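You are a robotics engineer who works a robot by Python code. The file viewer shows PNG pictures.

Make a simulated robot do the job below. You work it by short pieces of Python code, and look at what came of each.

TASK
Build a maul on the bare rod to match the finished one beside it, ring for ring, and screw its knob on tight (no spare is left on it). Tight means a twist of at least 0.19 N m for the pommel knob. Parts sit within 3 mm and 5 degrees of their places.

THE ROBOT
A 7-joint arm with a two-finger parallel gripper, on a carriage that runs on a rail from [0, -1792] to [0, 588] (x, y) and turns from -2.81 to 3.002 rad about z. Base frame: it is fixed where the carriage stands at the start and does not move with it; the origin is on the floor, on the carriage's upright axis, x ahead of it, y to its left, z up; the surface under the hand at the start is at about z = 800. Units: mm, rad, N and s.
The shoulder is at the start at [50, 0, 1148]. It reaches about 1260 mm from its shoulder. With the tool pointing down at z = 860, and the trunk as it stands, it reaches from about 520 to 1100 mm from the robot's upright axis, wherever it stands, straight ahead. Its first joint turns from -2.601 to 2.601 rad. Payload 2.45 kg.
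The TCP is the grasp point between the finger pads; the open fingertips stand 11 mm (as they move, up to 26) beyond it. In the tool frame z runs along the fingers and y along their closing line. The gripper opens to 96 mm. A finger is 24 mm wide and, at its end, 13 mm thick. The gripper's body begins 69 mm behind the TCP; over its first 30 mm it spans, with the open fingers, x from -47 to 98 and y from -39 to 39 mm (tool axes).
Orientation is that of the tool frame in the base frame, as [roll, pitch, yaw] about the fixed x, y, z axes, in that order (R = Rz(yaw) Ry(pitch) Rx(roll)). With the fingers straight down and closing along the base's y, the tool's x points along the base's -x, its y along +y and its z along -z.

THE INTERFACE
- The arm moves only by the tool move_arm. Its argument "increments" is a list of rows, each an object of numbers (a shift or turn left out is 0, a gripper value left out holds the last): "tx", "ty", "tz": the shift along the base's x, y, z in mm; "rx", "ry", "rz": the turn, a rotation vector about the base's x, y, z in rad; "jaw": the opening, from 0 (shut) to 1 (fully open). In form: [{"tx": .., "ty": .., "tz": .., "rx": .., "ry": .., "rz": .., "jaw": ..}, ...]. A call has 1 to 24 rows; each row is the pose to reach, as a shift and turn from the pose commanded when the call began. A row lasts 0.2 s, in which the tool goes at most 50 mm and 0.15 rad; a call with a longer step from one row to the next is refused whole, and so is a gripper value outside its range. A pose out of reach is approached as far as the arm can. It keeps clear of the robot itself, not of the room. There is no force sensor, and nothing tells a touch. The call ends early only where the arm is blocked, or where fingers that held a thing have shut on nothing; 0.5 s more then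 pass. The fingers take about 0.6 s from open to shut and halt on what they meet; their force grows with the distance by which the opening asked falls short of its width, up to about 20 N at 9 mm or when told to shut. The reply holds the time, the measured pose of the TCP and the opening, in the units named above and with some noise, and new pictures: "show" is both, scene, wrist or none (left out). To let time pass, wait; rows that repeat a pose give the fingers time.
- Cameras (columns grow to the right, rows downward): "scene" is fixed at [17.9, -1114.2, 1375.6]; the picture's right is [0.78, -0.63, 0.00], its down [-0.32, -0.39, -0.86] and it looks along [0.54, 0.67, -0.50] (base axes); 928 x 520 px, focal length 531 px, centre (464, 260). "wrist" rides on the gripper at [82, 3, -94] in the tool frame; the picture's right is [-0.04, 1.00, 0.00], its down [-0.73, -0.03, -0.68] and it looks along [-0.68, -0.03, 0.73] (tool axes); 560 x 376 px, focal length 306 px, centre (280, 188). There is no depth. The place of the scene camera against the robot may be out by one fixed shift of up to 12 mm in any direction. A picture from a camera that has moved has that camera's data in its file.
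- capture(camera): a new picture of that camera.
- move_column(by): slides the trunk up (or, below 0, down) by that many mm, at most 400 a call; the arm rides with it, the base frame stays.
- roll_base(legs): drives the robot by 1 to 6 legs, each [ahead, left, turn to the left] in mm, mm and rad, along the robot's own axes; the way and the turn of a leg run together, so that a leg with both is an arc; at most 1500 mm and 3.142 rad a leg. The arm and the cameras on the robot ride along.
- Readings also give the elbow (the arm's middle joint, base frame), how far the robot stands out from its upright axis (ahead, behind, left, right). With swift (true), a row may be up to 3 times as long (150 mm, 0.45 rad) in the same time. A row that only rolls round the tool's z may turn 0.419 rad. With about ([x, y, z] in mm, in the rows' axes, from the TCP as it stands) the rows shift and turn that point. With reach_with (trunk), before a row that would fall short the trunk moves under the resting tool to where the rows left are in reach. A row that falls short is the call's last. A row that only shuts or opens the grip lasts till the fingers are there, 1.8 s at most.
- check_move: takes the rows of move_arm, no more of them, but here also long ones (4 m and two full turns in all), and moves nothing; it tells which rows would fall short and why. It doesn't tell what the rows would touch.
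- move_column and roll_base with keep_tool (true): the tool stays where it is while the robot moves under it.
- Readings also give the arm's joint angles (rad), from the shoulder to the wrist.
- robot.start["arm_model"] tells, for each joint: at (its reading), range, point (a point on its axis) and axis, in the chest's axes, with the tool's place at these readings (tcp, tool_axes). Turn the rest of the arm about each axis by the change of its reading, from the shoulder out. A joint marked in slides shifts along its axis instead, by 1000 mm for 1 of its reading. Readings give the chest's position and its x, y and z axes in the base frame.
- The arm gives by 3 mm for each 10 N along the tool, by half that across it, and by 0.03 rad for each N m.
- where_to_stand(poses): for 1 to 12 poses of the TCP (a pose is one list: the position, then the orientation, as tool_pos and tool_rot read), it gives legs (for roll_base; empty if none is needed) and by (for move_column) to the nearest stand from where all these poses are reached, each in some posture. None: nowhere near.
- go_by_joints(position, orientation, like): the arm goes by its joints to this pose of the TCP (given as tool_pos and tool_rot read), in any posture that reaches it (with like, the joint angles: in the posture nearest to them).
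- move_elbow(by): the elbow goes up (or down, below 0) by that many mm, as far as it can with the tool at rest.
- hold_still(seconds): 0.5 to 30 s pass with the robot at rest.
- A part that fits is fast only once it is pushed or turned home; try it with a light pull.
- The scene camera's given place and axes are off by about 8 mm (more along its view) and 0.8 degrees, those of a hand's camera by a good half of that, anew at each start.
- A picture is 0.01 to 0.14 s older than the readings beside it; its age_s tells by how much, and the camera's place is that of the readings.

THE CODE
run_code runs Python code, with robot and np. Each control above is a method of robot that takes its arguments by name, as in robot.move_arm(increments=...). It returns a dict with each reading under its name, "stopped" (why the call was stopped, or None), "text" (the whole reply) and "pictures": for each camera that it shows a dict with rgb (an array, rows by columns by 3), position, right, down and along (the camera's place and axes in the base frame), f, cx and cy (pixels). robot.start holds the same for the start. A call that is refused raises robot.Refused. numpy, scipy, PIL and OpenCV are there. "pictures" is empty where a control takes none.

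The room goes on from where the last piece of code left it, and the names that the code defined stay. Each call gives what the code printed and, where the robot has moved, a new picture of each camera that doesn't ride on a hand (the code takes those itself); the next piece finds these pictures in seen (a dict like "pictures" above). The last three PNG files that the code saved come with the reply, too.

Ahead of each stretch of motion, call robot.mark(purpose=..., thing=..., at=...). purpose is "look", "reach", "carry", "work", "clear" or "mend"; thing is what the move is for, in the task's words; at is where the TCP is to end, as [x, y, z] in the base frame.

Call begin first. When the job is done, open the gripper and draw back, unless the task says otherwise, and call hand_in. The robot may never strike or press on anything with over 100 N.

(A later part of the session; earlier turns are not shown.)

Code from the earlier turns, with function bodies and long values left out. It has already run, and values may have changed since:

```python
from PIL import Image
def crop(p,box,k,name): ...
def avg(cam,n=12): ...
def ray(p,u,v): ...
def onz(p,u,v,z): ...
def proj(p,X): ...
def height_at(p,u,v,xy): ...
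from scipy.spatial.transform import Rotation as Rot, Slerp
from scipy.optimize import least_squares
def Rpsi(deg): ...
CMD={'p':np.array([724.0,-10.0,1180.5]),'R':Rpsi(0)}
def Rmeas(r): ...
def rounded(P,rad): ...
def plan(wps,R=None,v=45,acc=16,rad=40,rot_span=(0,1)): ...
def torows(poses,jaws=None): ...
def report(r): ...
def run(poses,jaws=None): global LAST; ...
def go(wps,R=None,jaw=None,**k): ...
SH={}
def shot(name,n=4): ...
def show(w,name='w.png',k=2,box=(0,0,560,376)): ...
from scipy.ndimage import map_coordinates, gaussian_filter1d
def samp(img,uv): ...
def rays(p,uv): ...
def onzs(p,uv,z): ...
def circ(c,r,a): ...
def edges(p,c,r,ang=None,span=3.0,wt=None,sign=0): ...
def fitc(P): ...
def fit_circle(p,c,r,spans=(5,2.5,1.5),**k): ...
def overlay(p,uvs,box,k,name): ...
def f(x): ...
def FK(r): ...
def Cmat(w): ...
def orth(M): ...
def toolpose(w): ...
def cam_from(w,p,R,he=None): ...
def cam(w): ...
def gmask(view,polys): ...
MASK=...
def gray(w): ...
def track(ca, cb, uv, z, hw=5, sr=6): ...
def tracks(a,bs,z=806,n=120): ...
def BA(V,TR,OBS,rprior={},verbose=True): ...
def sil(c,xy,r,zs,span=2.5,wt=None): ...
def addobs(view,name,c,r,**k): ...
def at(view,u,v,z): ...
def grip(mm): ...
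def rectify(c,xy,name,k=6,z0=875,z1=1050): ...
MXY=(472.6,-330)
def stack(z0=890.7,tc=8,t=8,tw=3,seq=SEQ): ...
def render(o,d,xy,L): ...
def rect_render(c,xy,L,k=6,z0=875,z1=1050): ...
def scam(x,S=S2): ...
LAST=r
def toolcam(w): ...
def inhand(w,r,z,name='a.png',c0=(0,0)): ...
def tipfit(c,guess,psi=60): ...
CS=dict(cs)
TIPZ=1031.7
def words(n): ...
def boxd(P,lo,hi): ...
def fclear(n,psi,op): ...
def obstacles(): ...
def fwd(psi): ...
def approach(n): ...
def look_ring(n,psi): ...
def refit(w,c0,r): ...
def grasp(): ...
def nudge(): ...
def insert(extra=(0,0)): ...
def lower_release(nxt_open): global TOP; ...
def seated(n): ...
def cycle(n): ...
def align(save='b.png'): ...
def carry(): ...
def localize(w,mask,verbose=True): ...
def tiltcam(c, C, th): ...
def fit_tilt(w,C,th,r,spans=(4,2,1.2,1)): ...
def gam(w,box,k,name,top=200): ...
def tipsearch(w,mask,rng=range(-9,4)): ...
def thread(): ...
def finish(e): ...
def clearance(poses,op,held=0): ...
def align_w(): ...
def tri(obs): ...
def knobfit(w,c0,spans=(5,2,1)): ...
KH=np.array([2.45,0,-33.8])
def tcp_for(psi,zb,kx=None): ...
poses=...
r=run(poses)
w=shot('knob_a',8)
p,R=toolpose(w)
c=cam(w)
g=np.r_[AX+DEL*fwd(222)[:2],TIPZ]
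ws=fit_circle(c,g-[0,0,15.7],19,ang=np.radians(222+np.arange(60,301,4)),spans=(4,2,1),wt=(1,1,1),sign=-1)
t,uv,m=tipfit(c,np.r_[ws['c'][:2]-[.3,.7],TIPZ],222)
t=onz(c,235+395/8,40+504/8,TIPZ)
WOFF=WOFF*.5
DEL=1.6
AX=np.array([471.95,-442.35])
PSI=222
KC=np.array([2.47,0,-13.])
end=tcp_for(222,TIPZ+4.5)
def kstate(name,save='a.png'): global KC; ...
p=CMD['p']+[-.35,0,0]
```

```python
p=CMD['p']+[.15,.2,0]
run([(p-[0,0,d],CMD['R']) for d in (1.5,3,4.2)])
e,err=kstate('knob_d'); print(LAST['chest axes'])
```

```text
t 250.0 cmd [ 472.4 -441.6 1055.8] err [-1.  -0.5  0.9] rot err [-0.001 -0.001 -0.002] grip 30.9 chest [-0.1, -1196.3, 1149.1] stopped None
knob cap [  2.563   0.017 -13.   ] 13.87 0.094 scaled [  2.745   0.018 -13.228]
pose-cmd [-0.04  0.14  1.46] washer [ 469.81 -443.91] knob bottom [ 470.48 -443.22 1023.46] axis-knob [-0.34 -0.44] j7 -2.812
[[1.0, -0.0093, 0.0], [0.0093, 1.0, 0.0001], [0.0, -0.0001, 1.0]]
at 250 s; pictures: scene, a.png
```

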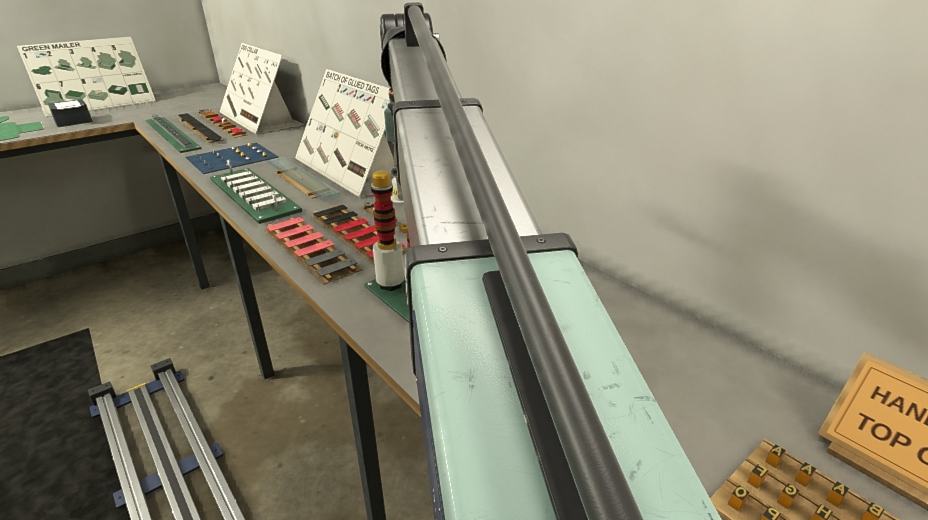

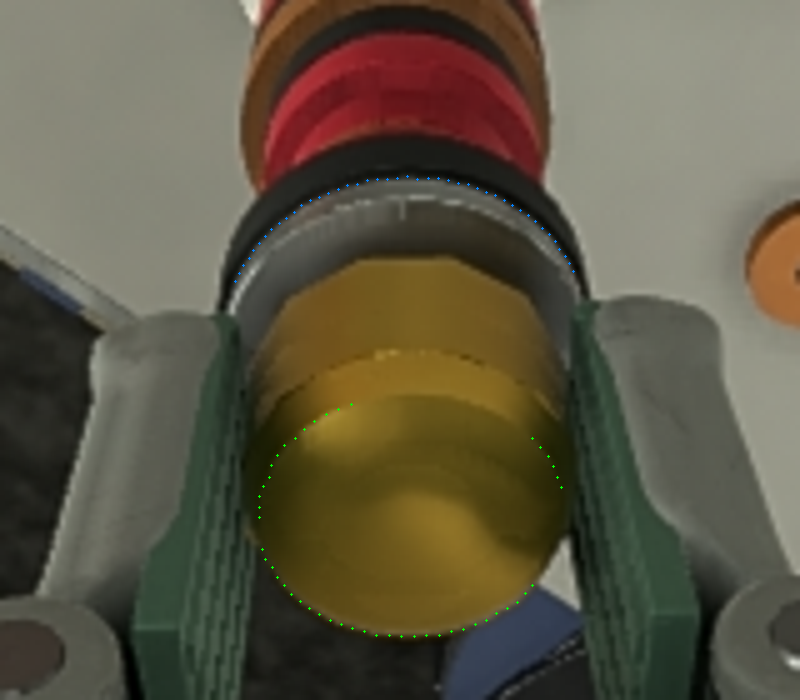

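```python
p=CMD['p'].copy()
run([(p-[0,0,d],CMD['R']) for d in (1,2)])
e,err=kstate('knob_e'); print(LAST['chest axes'])
```

```text
t 250.5 cmd [ 472.4 -441.6 1053.8] err [-1.6  0.6  3.1] rot err [-0.003 -0.003 -0.002] grip 30.9 chest [-0.2, -1196.4, 1149.1] stopped None
knob cap [  2.559   0.008 -13.   ] 13.87 0.089 scaled [  2.748   0.008 -13.238]
pose-cmd [-1.42  0.77  3.89] washer [ 468.37 -443.48] knob bottom [ 469.16 -442.64 1023.89] axis-knob [-0.46 -0.6 ] j7 -2.812
[[1.0, -0.0093, 0.0001], [0.0093, 1.0, 0.0002], [-0.0001, -0.0002, 1.0]]
at 251 s; pictures: scene, a.png
```

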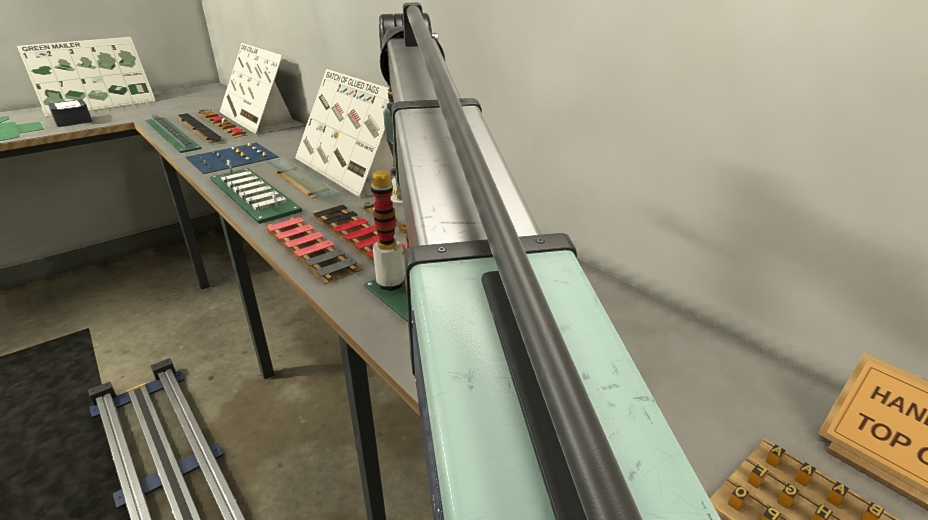

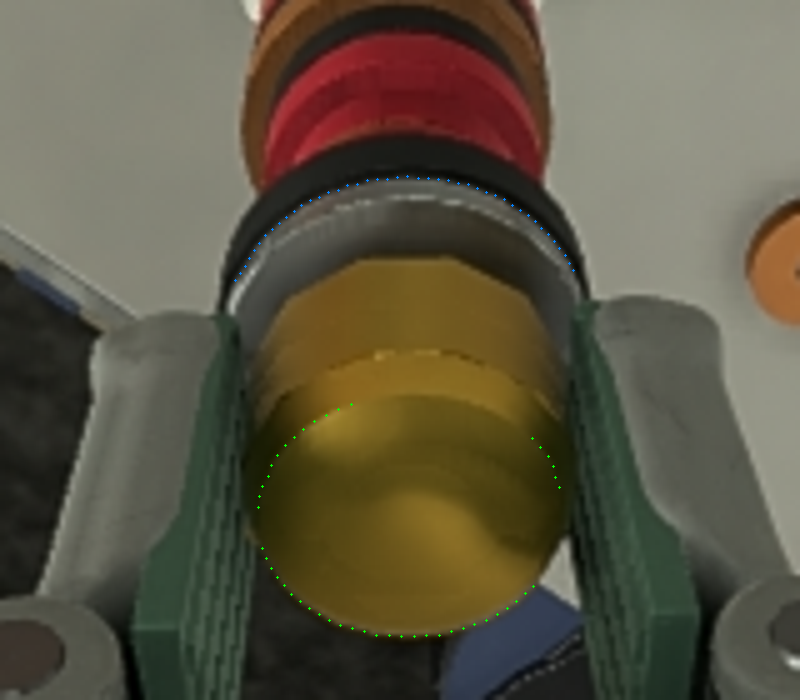

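```python
def twist(psi1,dz=0,step=.3,kx=None,jaw=None):
    global PSI
    def mk(step):
        D=np.radians(abs(psi1-PSI)); n=1
        while True:
            k=np.arange(n); st=np.minimum(np.minimum((k+1)*.15,(n-k)*.15),step)
            if st.sum()>=D: break
            n+=1
        f=np.cumsum(st)/st.sum(); z0=CMD['p'][2]; d0=CMD['p']-np.r_[tcp_for(PSI,0,kx)[:2],z0]
        return [(np.r_[tcp_for(PSI+(psi1-PSI)*t,0,kx)[:2],z0+dz*t]+d0*(1-t),Rpsi(PSI+(psi1-PSI)*t)) for t in f]
    jw={0:jaw} if jaw is not None else None
    try: r=run(mk(step),jw)
    except robot.Refused as ex: print('refused:',ex); r=run(mk(.147),jw)
    PSI=psi1; return r
robot.mark(purpose='work',thing='pommel knob',at=[472,-442,1050])
r=twist(60,-.4)
e,err=kstate('knob_f'); print(LAST['chest axes'])
w=SH['knob_f']; p,R=localize(w,MASK['b3']&MASK['head4']); print('knob bottom',p+R@Rpsi(0).T@KH)
```

```text
t 253.3 cmd [ 471.5 -443.1 1053.4] err [-0.6 -1.8  2.4] rot err [ 0.002 -0.003  0.004] grip 30.9 chest [-0.3, -1196.6, 1149.1] stopped None
knob cap [  2.485   0.031 -13.   ] 13.85 0.102 scaled [  2.781   0.031 -13.372]
pose-cmd [-0.48 -0.54  2.58] washer [ 472.46 -441.34] knob bottom [ 472.37 -441.4  1022.18] axis-knob [0.41 0.31] j7 0.01
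[[1.0, -0.0092, 0.0002], [0.0092, 1.0, 0.0004], [-0.0002, -0.0004, 1.0]]
loc n 46 d [-0.82 -0.07  0.07  1.32  0.09 -0.33] sd [0.17 0.17 0.3 ] pose-cmd [-1.3  -0.61  2.64]
knob bottom [ 471.555 -441.475 1022.253]
at 253 s; pictures: scene, a.png
```

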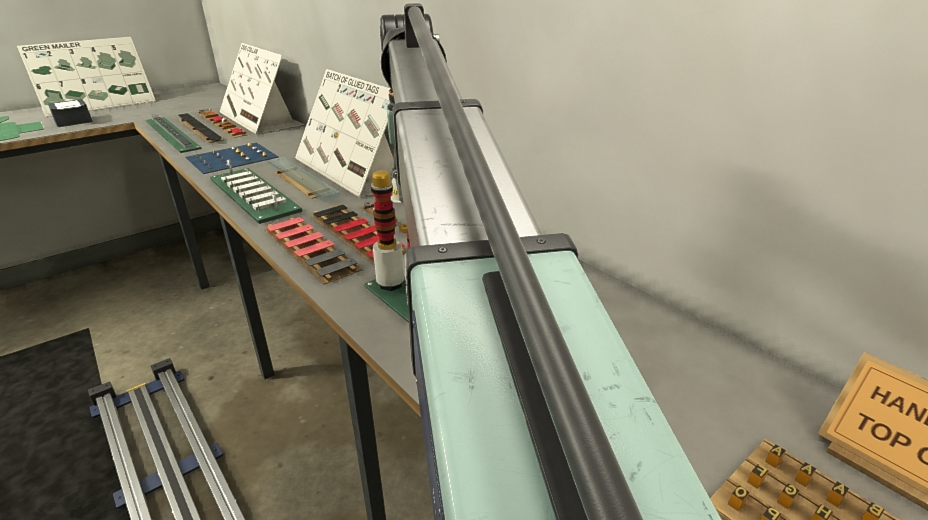

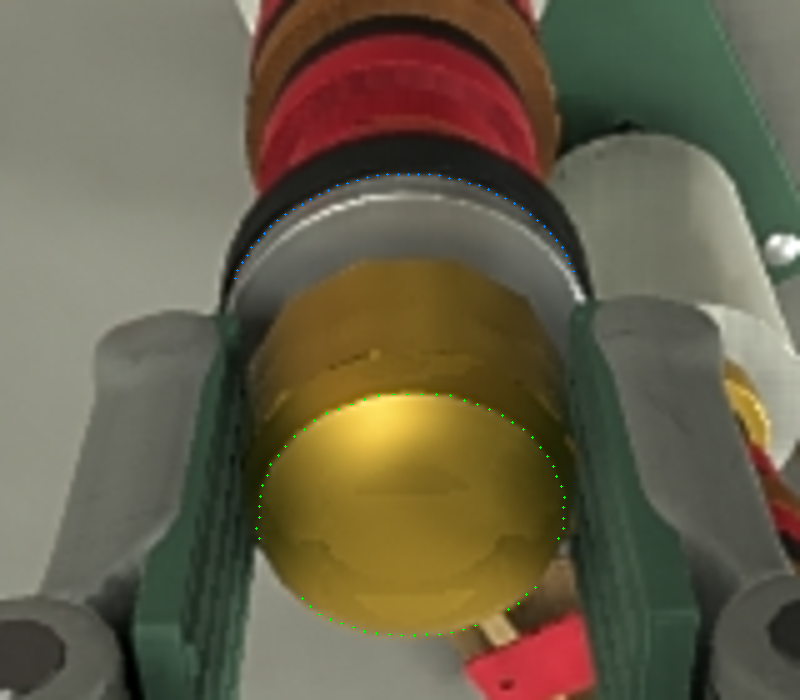

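```python
r=twist(-104,-.2)
e,err=kstate('knob_g2'); print(LAST['chest axes'])
```

```text
t 256.0 cmd [ 472.2 -441.5 1053.2] err [-1.9 -0.3  2.6] rot err [-0.002 -0.001  0.004] grip 30.5 chest [-0.2, -1196.5, 1149.1] stopped None
knob cap [  2.419   0.106 -13.   ] 13.69 0.175 scaled [  3.723   0.111 -14.64 ]
pose-cmd [-1.95 -0.72  2.96] washer [ 469.21 -445.91] knob bottom [ 469.77 -444.68 1022.36] axis-knob [-0.23 -0.99] j7 2.875
[[1.0, -0.0092, 0.0001], [0.0092, 1.0, 0.0003], [-0.0001, -0.0003, 1.0]]
at 256 s; pictures: scene, a.png
```

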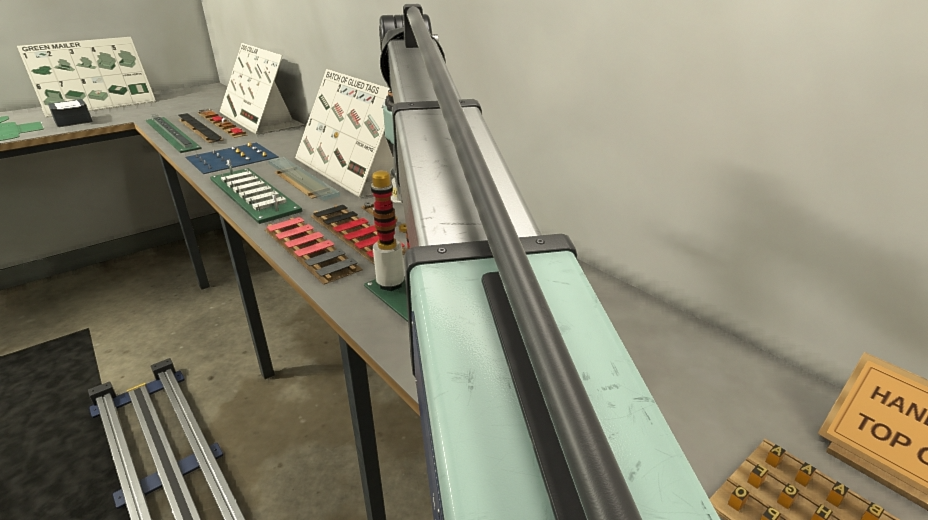

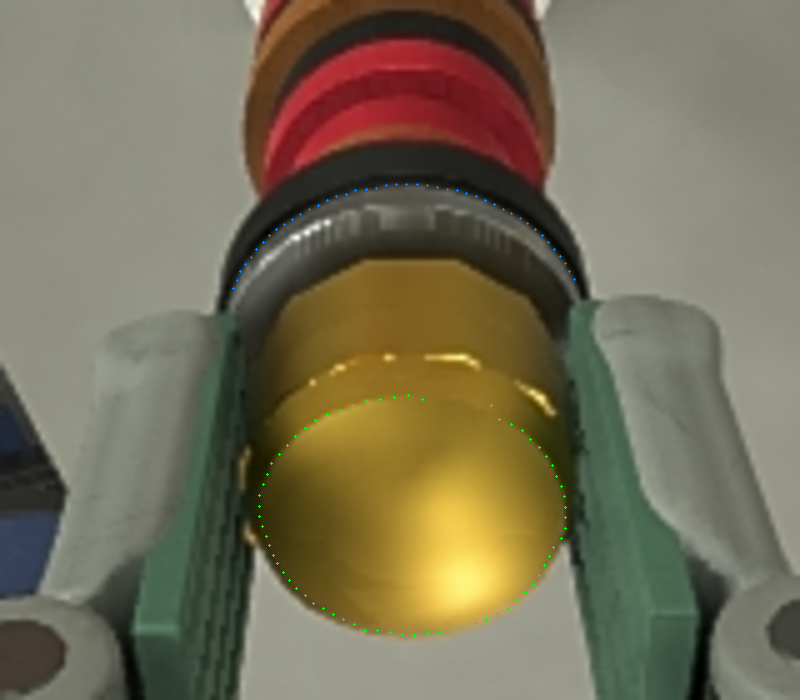

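```python
def rewind(z,psi1=226):
    global PSI
    robot.mark(purpose='work',thing='pommel knob',at=[472,-442,float(round(z))])
    D=np.radians(psi1-PSI); n=1
    while True:
        k=np.arange(n); st=np.minimum(np.minimum((k+1)*.2,(n-k)*.2),.4)
        if st.sum()>=D: break
        n+=1
    f=np.cumsum(st)/st.sum(); p0=CMD['p'].copy(); p0[2]=z; p1=np.r_[AX+[.3,.15],z]
    poses=[(p0,CMD['R']),(p0,CMD['R']),(p0,CMD['R'])]+[(p0+(p1-p0)*t,Rpsi(PSI+(psi1-PSI)*t)) for t in f]
    rows=torows(poses,{1:44})
    for row,t in zip(rows[3:],f): row.update(rx=0.,ry=0.,rz=float(D*t))
    return send(rows,poses,psi1)
def send(rows,poses,psi1):
    global LAST,PSI
    r=robot.move_arm(increments=rows); CMD['p'],CMD['R']=poses[-1][0].copy(),poses[-1][1].copy(); LAST=r; PSI=psi1; report(r)
    if r['stopped']: print(r['text']); raise RuntimeError('stopped')
    return r
r=rewind(1055.3)
w=shot('knob_h2',8)
def strip(keys,name,box=(235,75,335,195),k=4):
    ims=[np.array(Image.fromarray(np.clip(255*(SH[q]['rgbf']/230)**.7,0,255).astype(np.uint8)).crop(box).resize(((box[2]-box[0])*k,(box[3]-box[1])*k),Image.BICUBIC)) for q in keys]
    Image.fromarray(np.hstack(ims)).save(name)
def gap(k):
    w=SH[k]; p,R=toolpose(w); col=np.log(w['rgbf'][70:135,283:289]+8).mean(1); v=np.arange(70,135)+.5; vv=np.arange(72,133,.05)
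    L=gaussian_filter1d(np.interp(vv,v,col.sum(1)),10,order=1); Y=gaussian_filter1d(np.interp(vv,v,(w['rgbf'][70:135,283:289,0]-w['rgbf'][70:135,283:289,2]).mean(1)),10,order=1)
    m=(vv>102)&(vv<124); vk=vv[m][Y[m].argmax()]; m=(vv>vk-20)&(vv<vk-5); i=np.where(m&(L>.55*L[m].max()))[0][0]; vw=vv[i:i+25][L[i:i+25].argmax()]
    c=toolcam(w); A=onz(c,286,vw,1013-p[2]); d=rays(c,np.array([286,vk])); B=c['position']+d*(A[0]+4-c['position'][0])/d[0]
    return round(vw,2),round(vk,2),round(B[2]-A[2]-3,2)
for k in ['knob_d','knob_e','knob_f','knob_g2','knob_h2']: print(k,gap(k))
strip(['knob_e','knob_g2','knob_h2'],'a.png',k=5)
```

```text
t 260.6 cmd [ 472.2 -442.2 1055.3] err [-1.6  0.3  0. ] rot err [-0.003  0.     0.004] grip 44.0 chest [-0.1, -1196.2, 1149.1] stopped None
knob_d (np.float64(95.65), np.float64(111.65), np.float64(5.38))
knob_e (np.float64(95.6), np.float64(111.65), np.float64(5.47))
knob_f (np.float64(94.9), np.float64(112.0), np.float64(6.26))
knob_g2 (np.float64(97.0), np.float64(111.85), np.float64(4.18))
knob_h2 (np.float64(94.1), np.float64(108.85), np.float64(4.01))
at 261 s; pictures: scene, a.png
```

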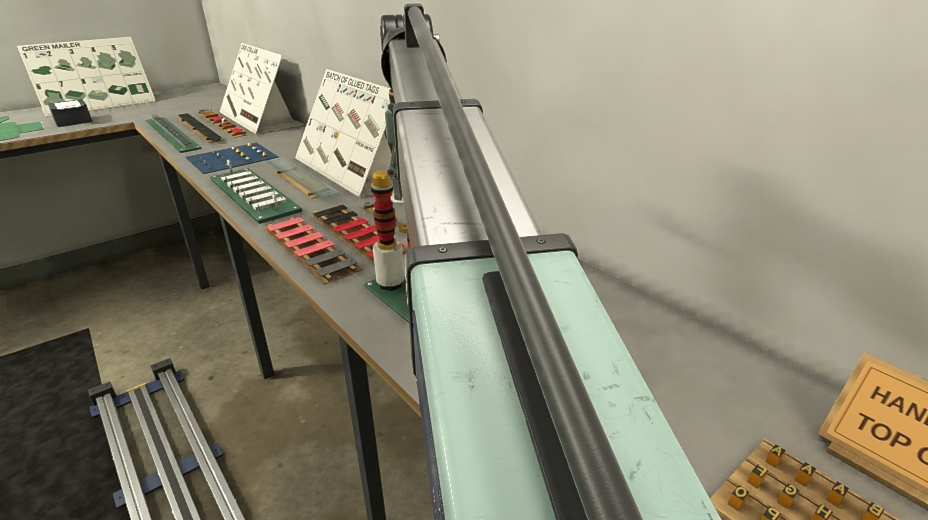

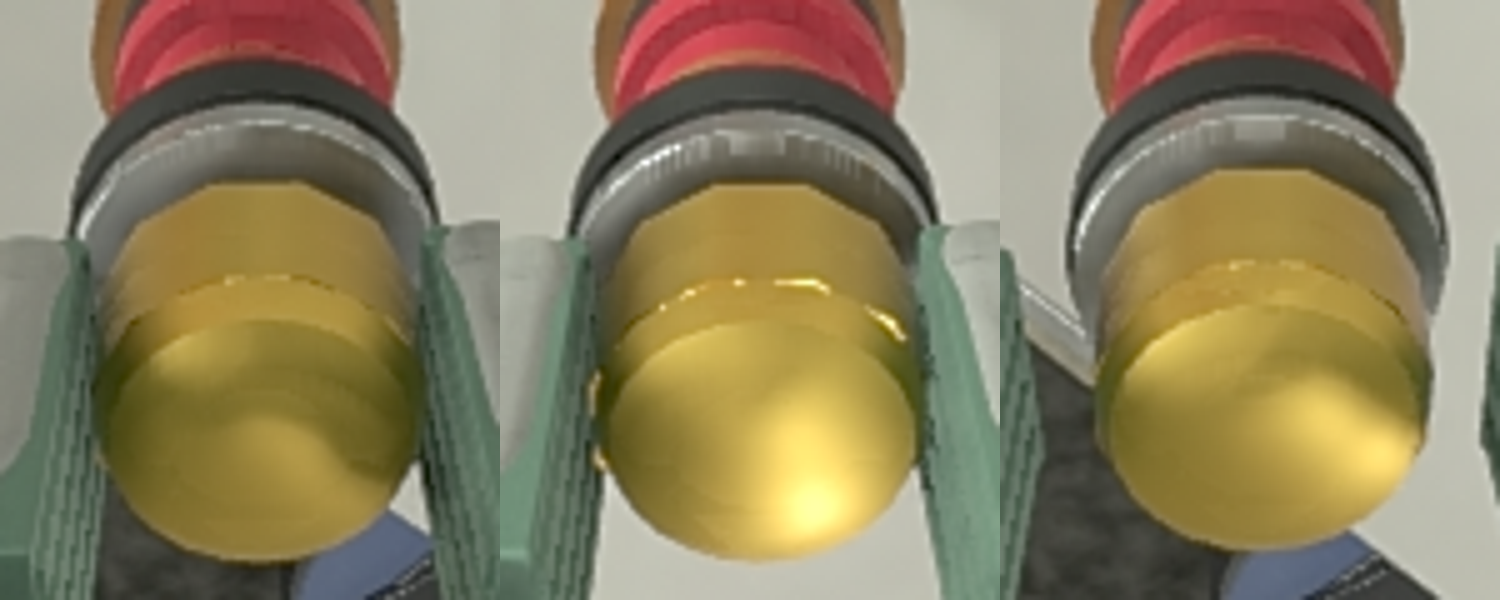

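```python
def stroke(psi1,step=.36,close=True):
    D=np.radians(psi1-PSI); n=1
    while True:
        k=np.arange(n); st=np.minimum(np.minimum((k+1)*.18,(n-k)*.18),step)
        if st.sum()>=abs(D): break
        n+=1
    f=np.cumsum(st)/st.sum(); p0=CMD['p'].copy()
    if close: f=np.r_[0,f]
    poses=[(p0+[0,0,1.5*D*t/(2*np.pi)],Rpsi(PSI+(psi1-PSI)*t)) for t in f]
    rows=torows(poses,{0:0} if close else None)
    for row,t in zip(rows,f): row.update(rx=0.,ry=0.,rz=float(D*t))
    return send(rows,poses,psi1)
def rewind(psi1=226):
    D=np.radians(psi1-PSI); n=1
    while True:
        k=np.arange(n); st=np.minimum(np.minimum((k+1)*.2,(n-k)*.2),.41)
        if st.sum()>=D: break
        n+=1
    f=np.r_[0,np.cumsum(st)/st.sum()]; poses=[(CMD['p'].copy(),Rpsi(PSI+(psi1-PSI)*t)) for t in f]
    rows=torows(poses,{0:42})
    for row,t in zip(rows,f): row.update(rx=0.,ry=0.,rz=float(D*t))
    return send(rows,poses,psi1)
robot.mark(purpose='work',thing='pommel knob',at=[472,-442,1052])
stroke(-104); shot('s2'); print(gap('s2'))
rewind(); shot('r2'); g=gap('r2'); print(g)
assert 2<g[2]<3.3
stroke(-104); shot('s3'); print(gap('s3'))
rewind(); shot('r3'); print(gap('r3'))
strip(['s2','r2','s3','r3'],'a.png')
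```

```text
t 265.2 cmd [ 472.2 -442.2 1053.9] err [-0.4 -0.4 -0.7] rot err [ 0.003 -0.002  0.002] grip 31.3 chest [-0.2, -1196.4, 1149.1] stopped None
(np.float64(94.85), np.float64(108.9), np.float64(3.19))
t 269.7 cmd [ 472.2 -442.2 1053.9] err [ 0.2 -0.2  0.3] rot err [-0.003  0.     0.004] grip 41.3 chest [-0.1, -1196.2, 1149.1] stopped None
(np.float64(96.8), np.float64(110.5), np.float64(2.93))
t 274.1 cmd [ 472.2 -442.2 1052.6] err [-1.1 -0.6  0.8] rot err [ 0.003 -0.004  0.003] grip 31.9 chest [-0.1, -1196.3, 1149.1] stopped None
(np.float64(97.85), np.float64(110.55), np.float64(1.94))
t 278.3 cmd [ 472.2 -442.2 1052.6] err [-0.8  1.1  1.5] rot err [-0.003  0.001  0.   ] grip 42.3 chest [-0.1, -1196.2, 1149.1] stopped None
(np.float64(96.05), np.float64(108.95), np.float64(2.12))
at 278 s; pictures: scene, a.png
```

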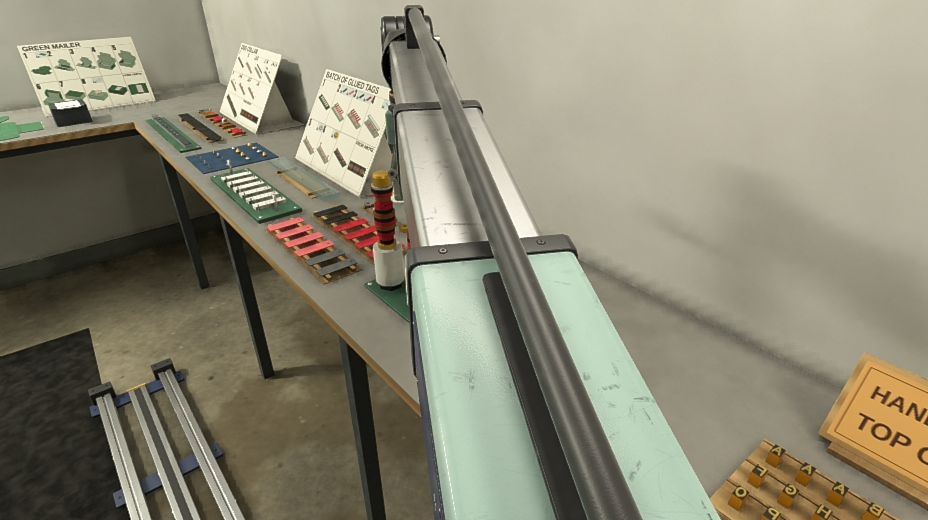

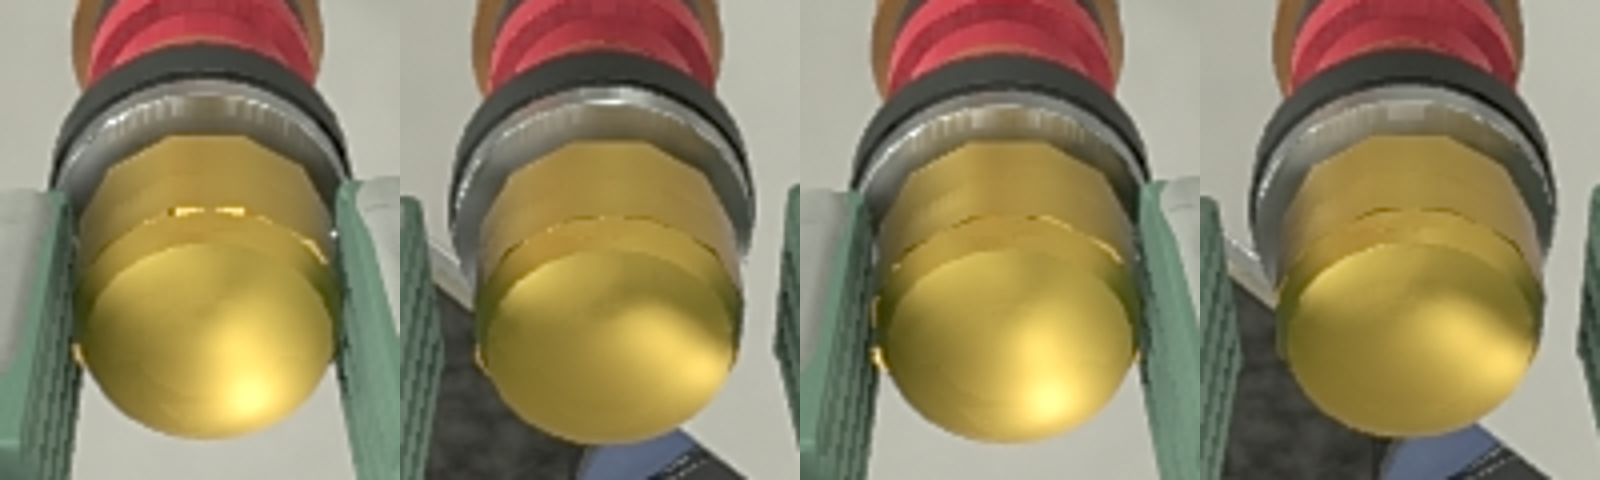

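```python
def yawerr(k):
    w=SH[k]; p,R=toolpose(w); return round(Rot.from_matrix(R@w['cmd_R'].T).as_rotvec()[2],4)
stroke(60); w=shot('s4a',6); print(gap('s4a'),[(k,yawerr(k)) for k in ['knob_f','knob_g2','s2','s3','s4a']])
p,R=localize(w,MASK['b3']&MASK['head4']); c=cam_from(w,p,R)
a=fit_circle(c,[472.3,-441,1039],13.9,spans=(4,2,1),wt=(1,1,-1.5),sign=-1); print(a['c'],a['r'],a['mad'])
a=fit_circle(CS['c1'],[*MXY,1037],13.9,spans=(3,2,1),wt=(1,1,-1.5),sign=-1); print('model cap',a['c'],a['r'],a['mad'])
strip(['knob_f','r3','s4a'],'a.png',k=5)
```

```text
t 281.5 cmd [ 472.2 -442.2 1051.9] err [-0.4 -1.1 -0.1] rot err [ 0.002 -0.002 -0.001] grip 30.4 chest [-0.2, -1196.4, 1149.1] stopped None
(np.float64(96.65), np.float64(109.05), np.float64(1.56)) [('knob_f', np.float64(0.0036)), ('knob_g2', np.float64(0.0024)), ('s2', np.float64(0.0003)), ('s3', np.float64(0.0013)), ('s4a', np.float64(0.0002))]
loc n 46 d [-0.03 -0.27 -0.52  0.43 -0.33 -0.  ] sd [0.17 0.17 0.3 ] pose-cmd [-0.91 -0.38  1.05]
[ 472.023 -441.371 1039.   ] 13.800802440202336 0.08070142727914309
model cap [ 472.617 -329.555 1037.   ] 14.05216195236592 0.08632299931179155
at 282 s; pictures: scene, a.png
```

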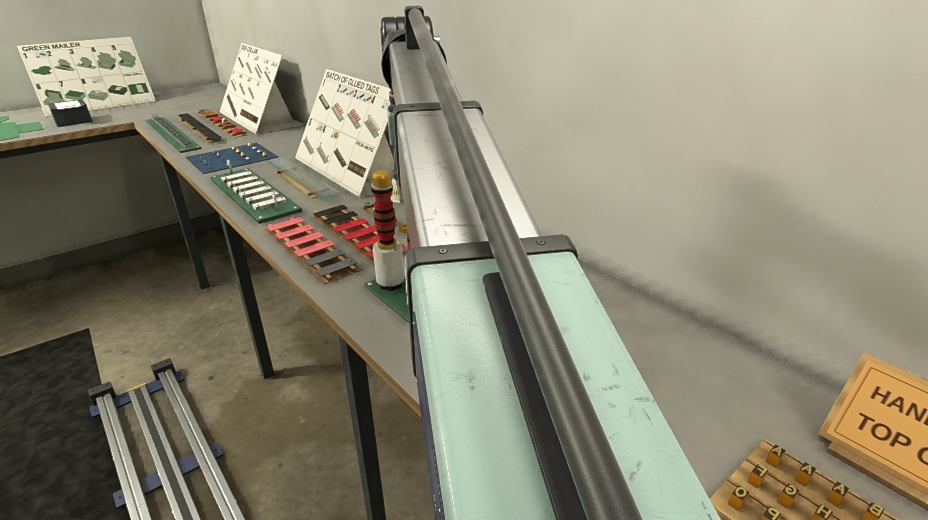

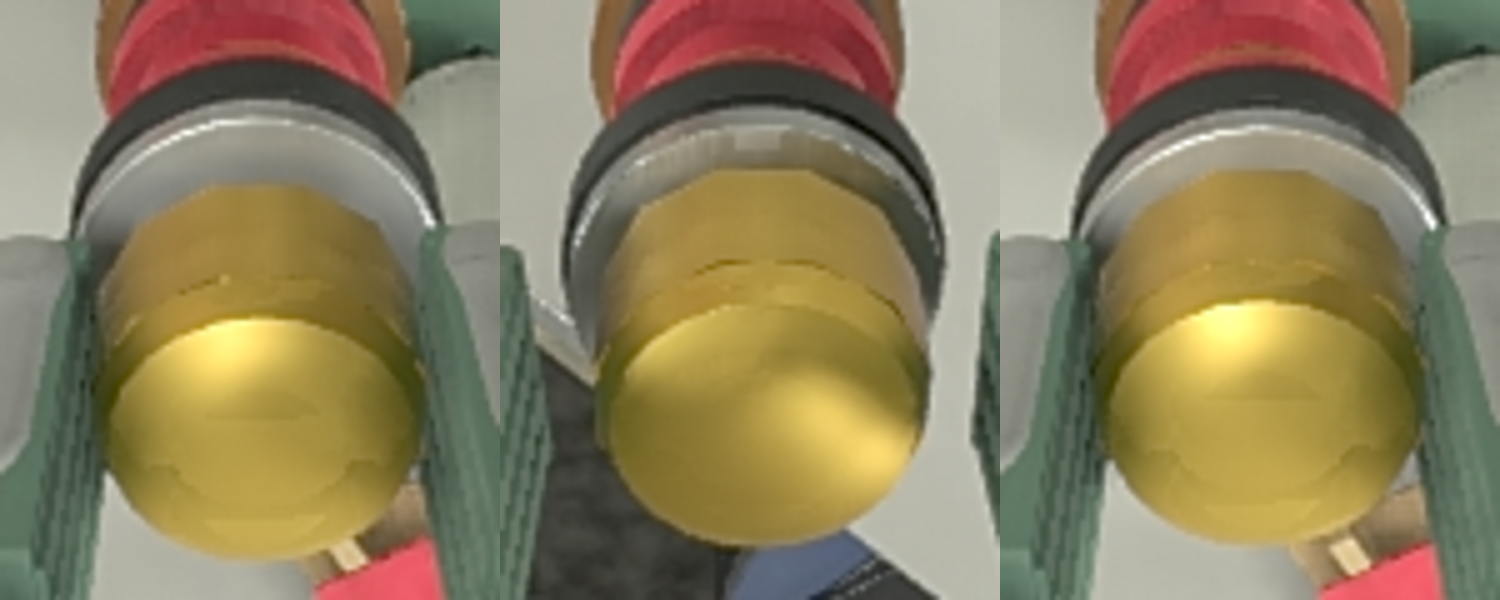

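```python
stroke(-104,close=False); w=shot('s4b',6); print(gap('s4b'),yawerr('s4b'))
strip(['s3','s4a','s4b'],'a.png',k=5)
```

```text
t 283.9 cmd [ 472.2 -442.2 1051.2] err [0.2 0.8 0.7] rot err [-0.001  0.002 -0.002] grip 30.4 chest [-0.4, -1196.5, 1149.1] stopped None
(np.float64(97.1), np.float64(108.95), np.float64(0.97)) -0.0031
at 284 s; pictures: scene, a.png
```

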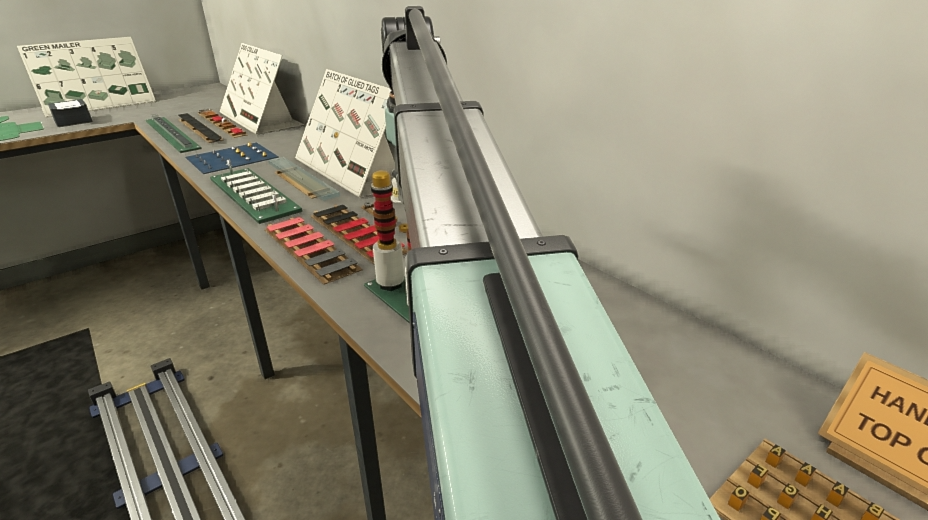

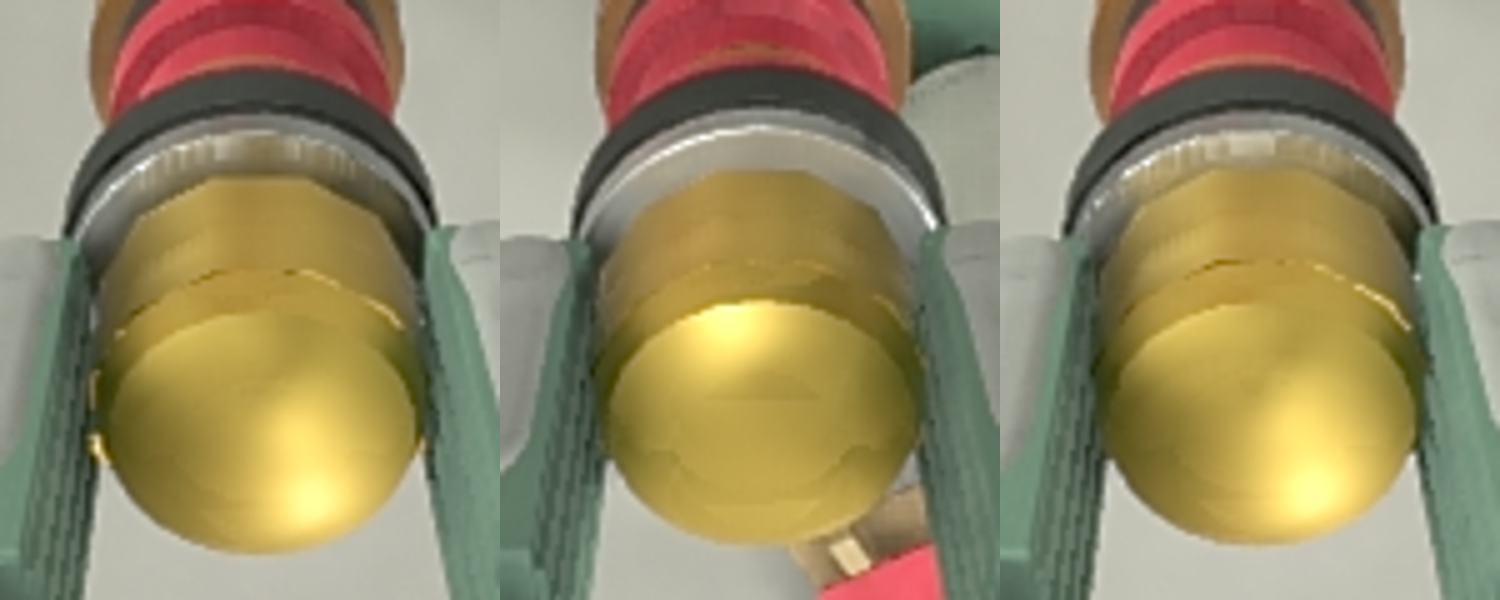

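```python
def phase(k):
    w=SH[k]; c=toolcam(w); vk=gap(k)[1]; B=onz(c,286,vk,-35); g=np.array([B[0]+15.2,0,-35])
    uv,_=edges(c,g,15.3,ang=np.radians(np.arange(120,241,1.5)),span=3,wt=(1,0,-1),sign=-1); P=onzs(c,uv,-35)[:,:2]
    def f(x):
        d=P-x[:2]; a=np.degrees(np.arctan2(d[:,1],d[:,0]))-x[3]; return np.linalg.norm(d,axis=1)*np.cos(np.radians((a+15)%30-15))-x[2]
    o=min((least_squares(f,[g[0],0,15,p0],loss='soft_l1',f_scale=.1) for p0 in range(-15,15,5)),key=lambda o:o.cost)
    return round((o.x[3]+15)%30-15,1),round(float(np.median(np.abs(o.fun))),3)
for k in ['knob_b','knob_e','knob_f','knob_g2','s2','s3','s4a','s4b']: print(k,phase(k),yawerr(k))
CMD0=CMD['p'].copy()
rewind(); shot('r4'); print(gap('r4'),phase('r4'))
stroke(106); shot('s5a',6); print(gap('s5a'),phase('s5a'),yawerr('s5a'))
strip(['s4b','r4','s5a'],'a.png',k=5)
```

```text
Traceback (most recent call last):
  File "code79", line 9, in <module>
    for k in ['knob_b','knob_e','knob_f','knob_g2','s2','s3','s4a','s4b']: print(k,phase(k),yawerr(k))
                                                                                   ~~~~~^^^
  File "code79", line 3, in phase
    w=SH[k]; c=toolcam(w); vk=gap(k)[1]; B=onz(c,286,vk,-35); g=np.array([B[0]+15.2,0,-35])
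                              ~~~^^^
  File "code75", line 28, in gap
    m=(vv>102)&(vv<124); vk=vv[m][Y[m].argmax()]; m=(vv>vk-20)&(vv<vk-5); i=np.where(m&(L>.55*L[m].max()))[0][0]; vw=vv[i:i+25][L[i:i+25].argmax()]
                                                                            ~~~~~~~~~~~~~~~~~~~~~~~~~~~~~~~~~^^^
IndexError: index 0 is out of bounds for axis 0 with size 0
at 284 s; pictures: none, as the robot has not moved
```

```python
for k in ['knob_e','knob_f','knob_g2','s2','s3','s4a','s4b']: print(k,phase(k),yawerr(k))
rewind(); shot('r4'); print(gap('r4'),phase('r4'))
stroke(106); shot('s5a',6); print(gap('s5a'),phase('s5a'),yawerr('s5a'))
strip(['s4b','r4','s5a'],'a.png',k=5)
```

```text
knob_e (np.float64(-0.8), 0.035) -0.0014
knob_f (np.float64(-2.1), 0.032) 0.0036
knob_g2 (np.float64(-2.5), 0.033) 0.0024
s2 (np.float64(-2.2), 0.029) 0.0003
s3 (np.float64(-2.3), 0.038) 0.0013
s4a (np.float64(-2.8), 0.036) 0.0002
s4b (np.float64(-2.4), 0.027) -0.0031
t 288.4 cmd [ 472.2 -442.2 1051.2] err [-2.6  0.9  1.6] rot err [-0.    -0.     0.002] grip 42.3 chest [-0.1, -1196.2, 1149.1] stopped None
(np.float64(95.95), np.float64(107.25), np.float64(0.44)) (np.float64(-2.3), 0.058)
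t 290.8 cmd [ 472.2 -442.2 1050.7] err [-1.4  0.8  0.8] rot err [ 0.003 -0.003  0.011] grip 30.7 chest [-0.2, -1196.3, 1149.1] stopped None
(np.float64(96.75), np.float64(107.7), np.float64(0.05)) (np.float64(6.9), 0.05) 0.012
at 291 s; pictures: scene, a.png
```

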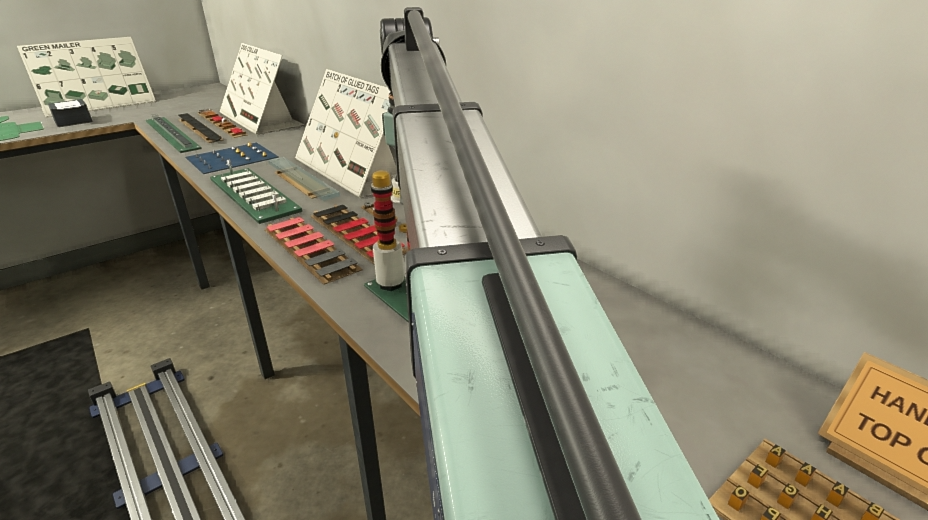

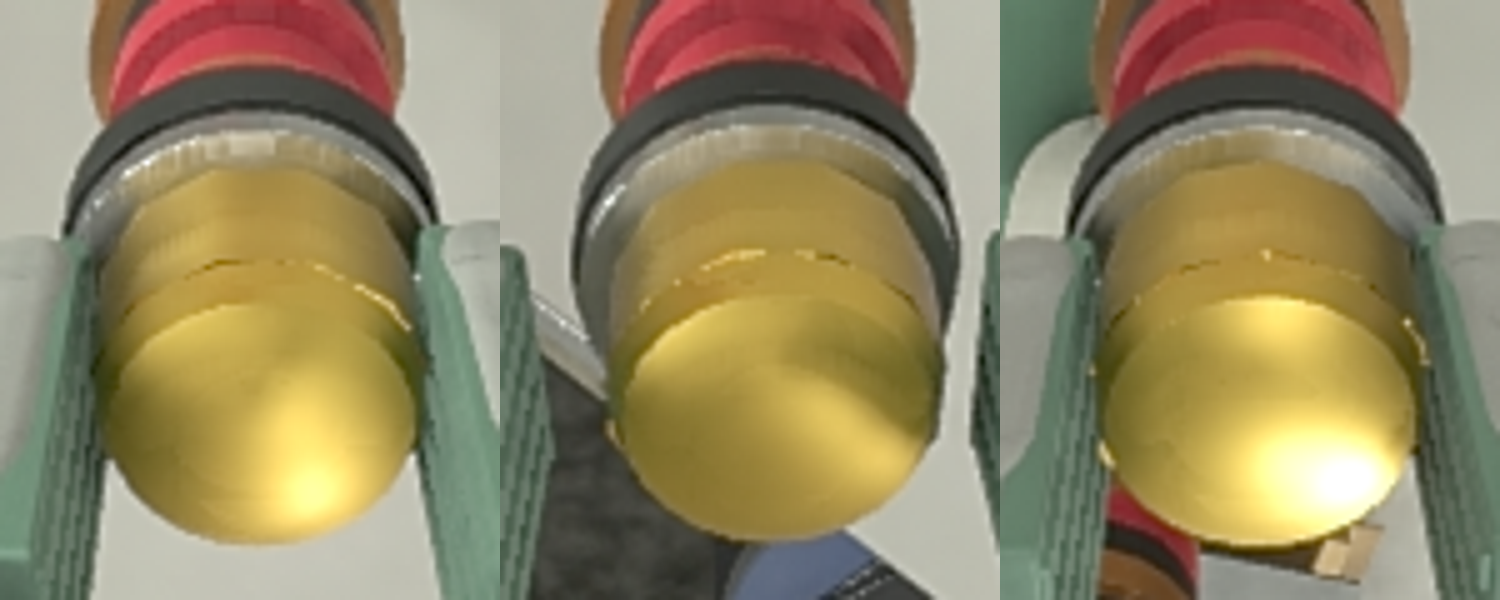

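```python
poses=[(CMD['p'].copy(),Rpsi(106-d)) for d in (4,8,12,16,19)]
send(torows(poses),poses,87); shot('s5b',6); print(gap('s5b'),phase('s5b'),yawerr('s5b'))
print('free yaw errors',np.round([yawerr(k) for k in SH if k.endswith(('_a','_h','_r')) or k in('r2','r3','r4')],3))
strip(['s5a','s5b'],'a.png',k=5)
```

```text
t 292.3 cmd [ 472.2 -442.2 1050.7] err [-0.9  1.   0.7] rot err [-0.002 -0.004  0.014] grip 30.7 chest [-0.1, -1196.2, 1149.1] stopped None
(np.float64(97.95), np.float64(108.75), np.float64(-0.09)) (np.float64(11.5), 0.054) 0.0139
free yaw errors [-0.    -0.001  0.     0.001 -0.    -0.    -0.     0.    -0.     0.002  0.001  0.    -0.001  0.     0.    -0.     0.     0.001  0.001  0.001  0.     0.
 -0.     0.     0.001 -0.    -0.    -0.001  0.    -0.     0.003  0.004  0.005  0.006  0.005  0.005  0.005  0.006  0.005  0.006  0.005  0.006  0.001 -0.001
 -0.     0.001 -0.001  0.004  0.001  0.002]
at 292 s; pictures: scene, a.png
```

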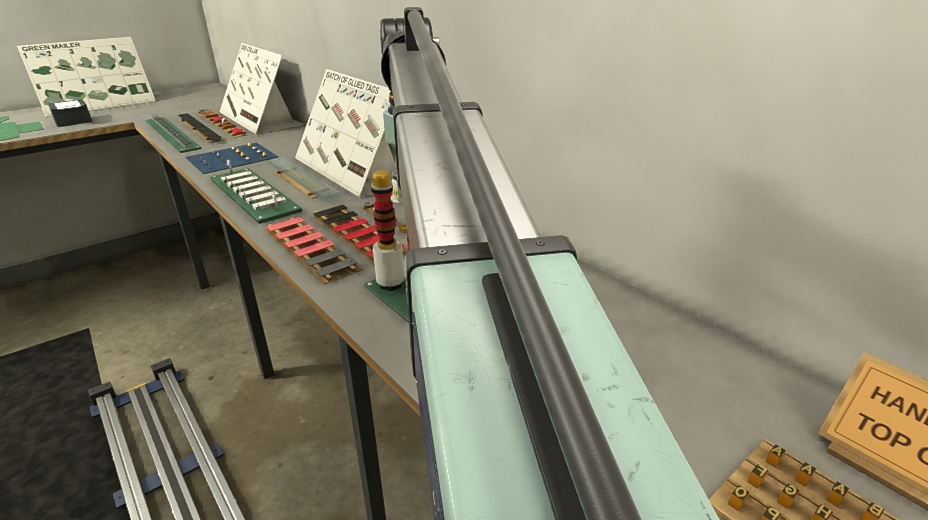

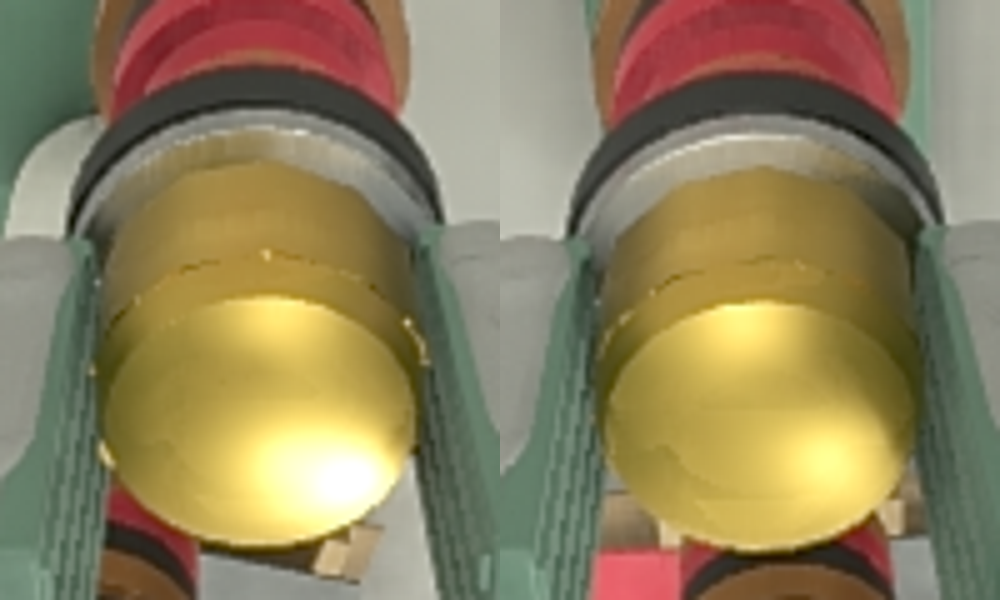

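```python
j0=LAST['joint angles']
robot.mark(purpose='clear',thing='pommel knob',at=[600,-690,1110])
grip(50); shot('rel',8); print(gap('rel'),phase('rel'),yawerr('rel'),j0,LAST['joint angles'])
print('twist N m',(yawerr('s5b')-yawerr('rel'))/.03)
strip(['s5b','rel'],'a.png',k=5); show(SH['rel'])
```

```text
t 293.2 cmd [ 472.2 -442.2 1050.7] err [-0.9  0.9  0.7] rot err [-0.004 -0.003  0.005] grip 50.0 chest [-0.1, -1196.2, 1149.1] stopped None
(np.float64(98.15), np.float64(109.1), np.float64(0.04)) (np.float64(11.5), 0.048) 0.005 [-1.072, 1.709, 0.206, 0.206, -0.003, -1.71, -0.471] [-1.072, 1.709, 0.206, 0.206, -0.003, -1.71, -0.463]
twist N m 0.29666666666666663
at 293 s; pictures: scene, a.png, w.png
```

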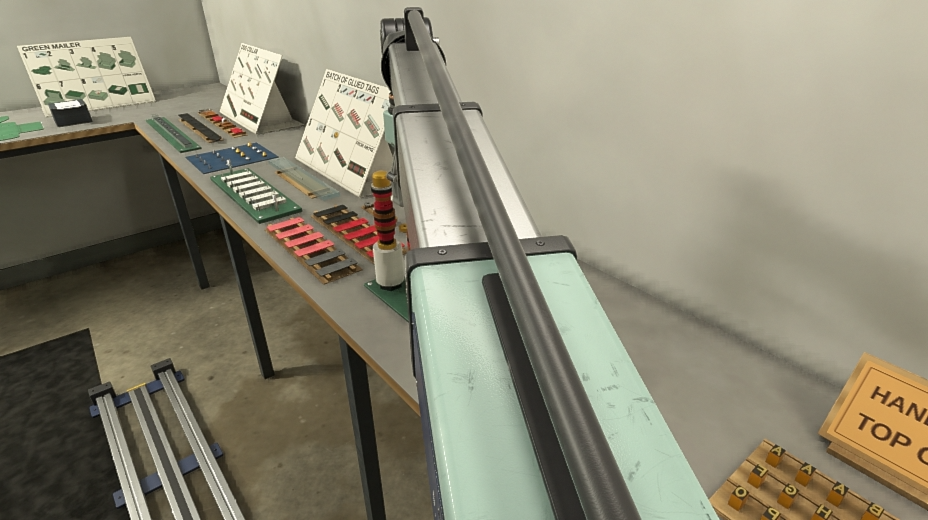

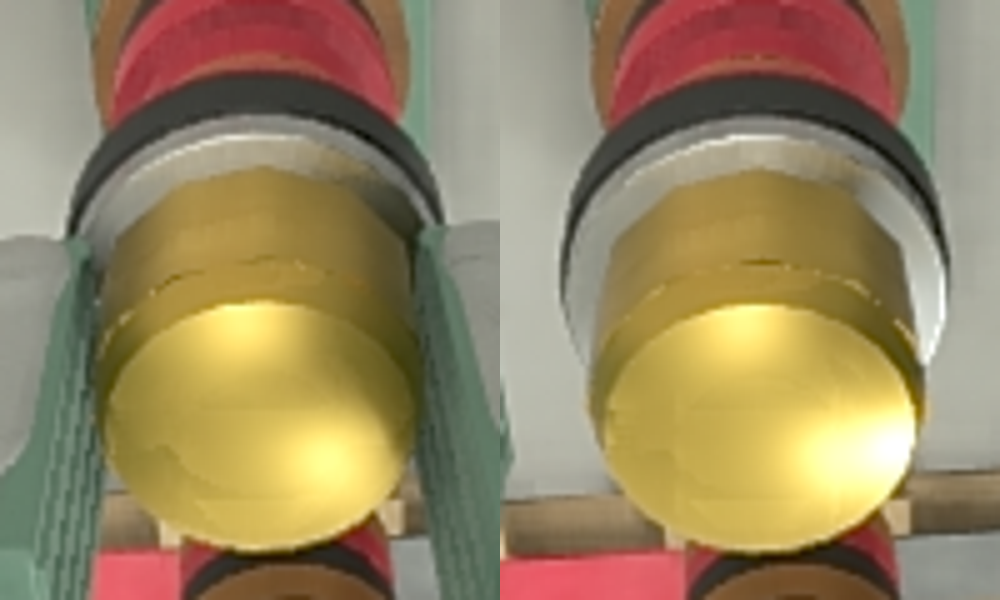

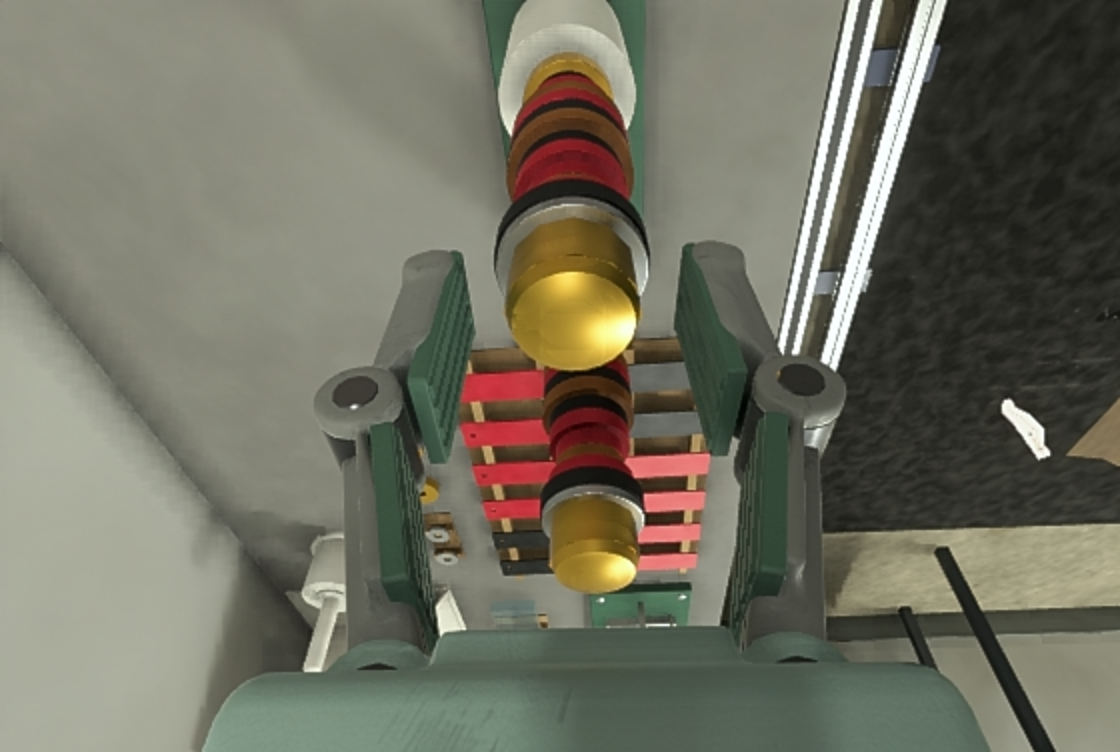

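```python
robot.mark(purpose='work',thing='pommel knob',at=[472,-442,1051])
P=CMD['p'].copy()
poses=[(P,Rpsi(a)) for a in (93,99,99,95,90,85,80,76,74)]
send(torows(poses,{0:40,2:0}),poses,74); shot('s6',8); print(gap('s6'),phase('s6'),yawerr('s6'),LAST['joint angles'])
print('knob angle (mod 30) before/after',(87+.3+phase('rel')[0])%30,(74+np.degrees(yawerr('s6'))+phase('s6')[0])%30)
strip(['rel','s6'],'a.png',k=5)
```

```text
t 296.0 cmd [ 472.2 -442.2 1050.7] err [-1.4  0.1  0.8] rot err [-0.001 -0.004  0.011] grip 31.7 chest [-0.1, -1196.3, 1149.1] stopped None
(np.float64(98.85), np.float64(110.0), np.float64(0.25)) (np.float64(-5.8), 0.031) 0.0114 [-1.072, 1.709, 0.206, 0.206, -0.005, -1.707, -0.243]
knob angle (mod 30) before/after 8.799999999999997 8.853171886449147
at 296 s; pictures: scene, a.png
```

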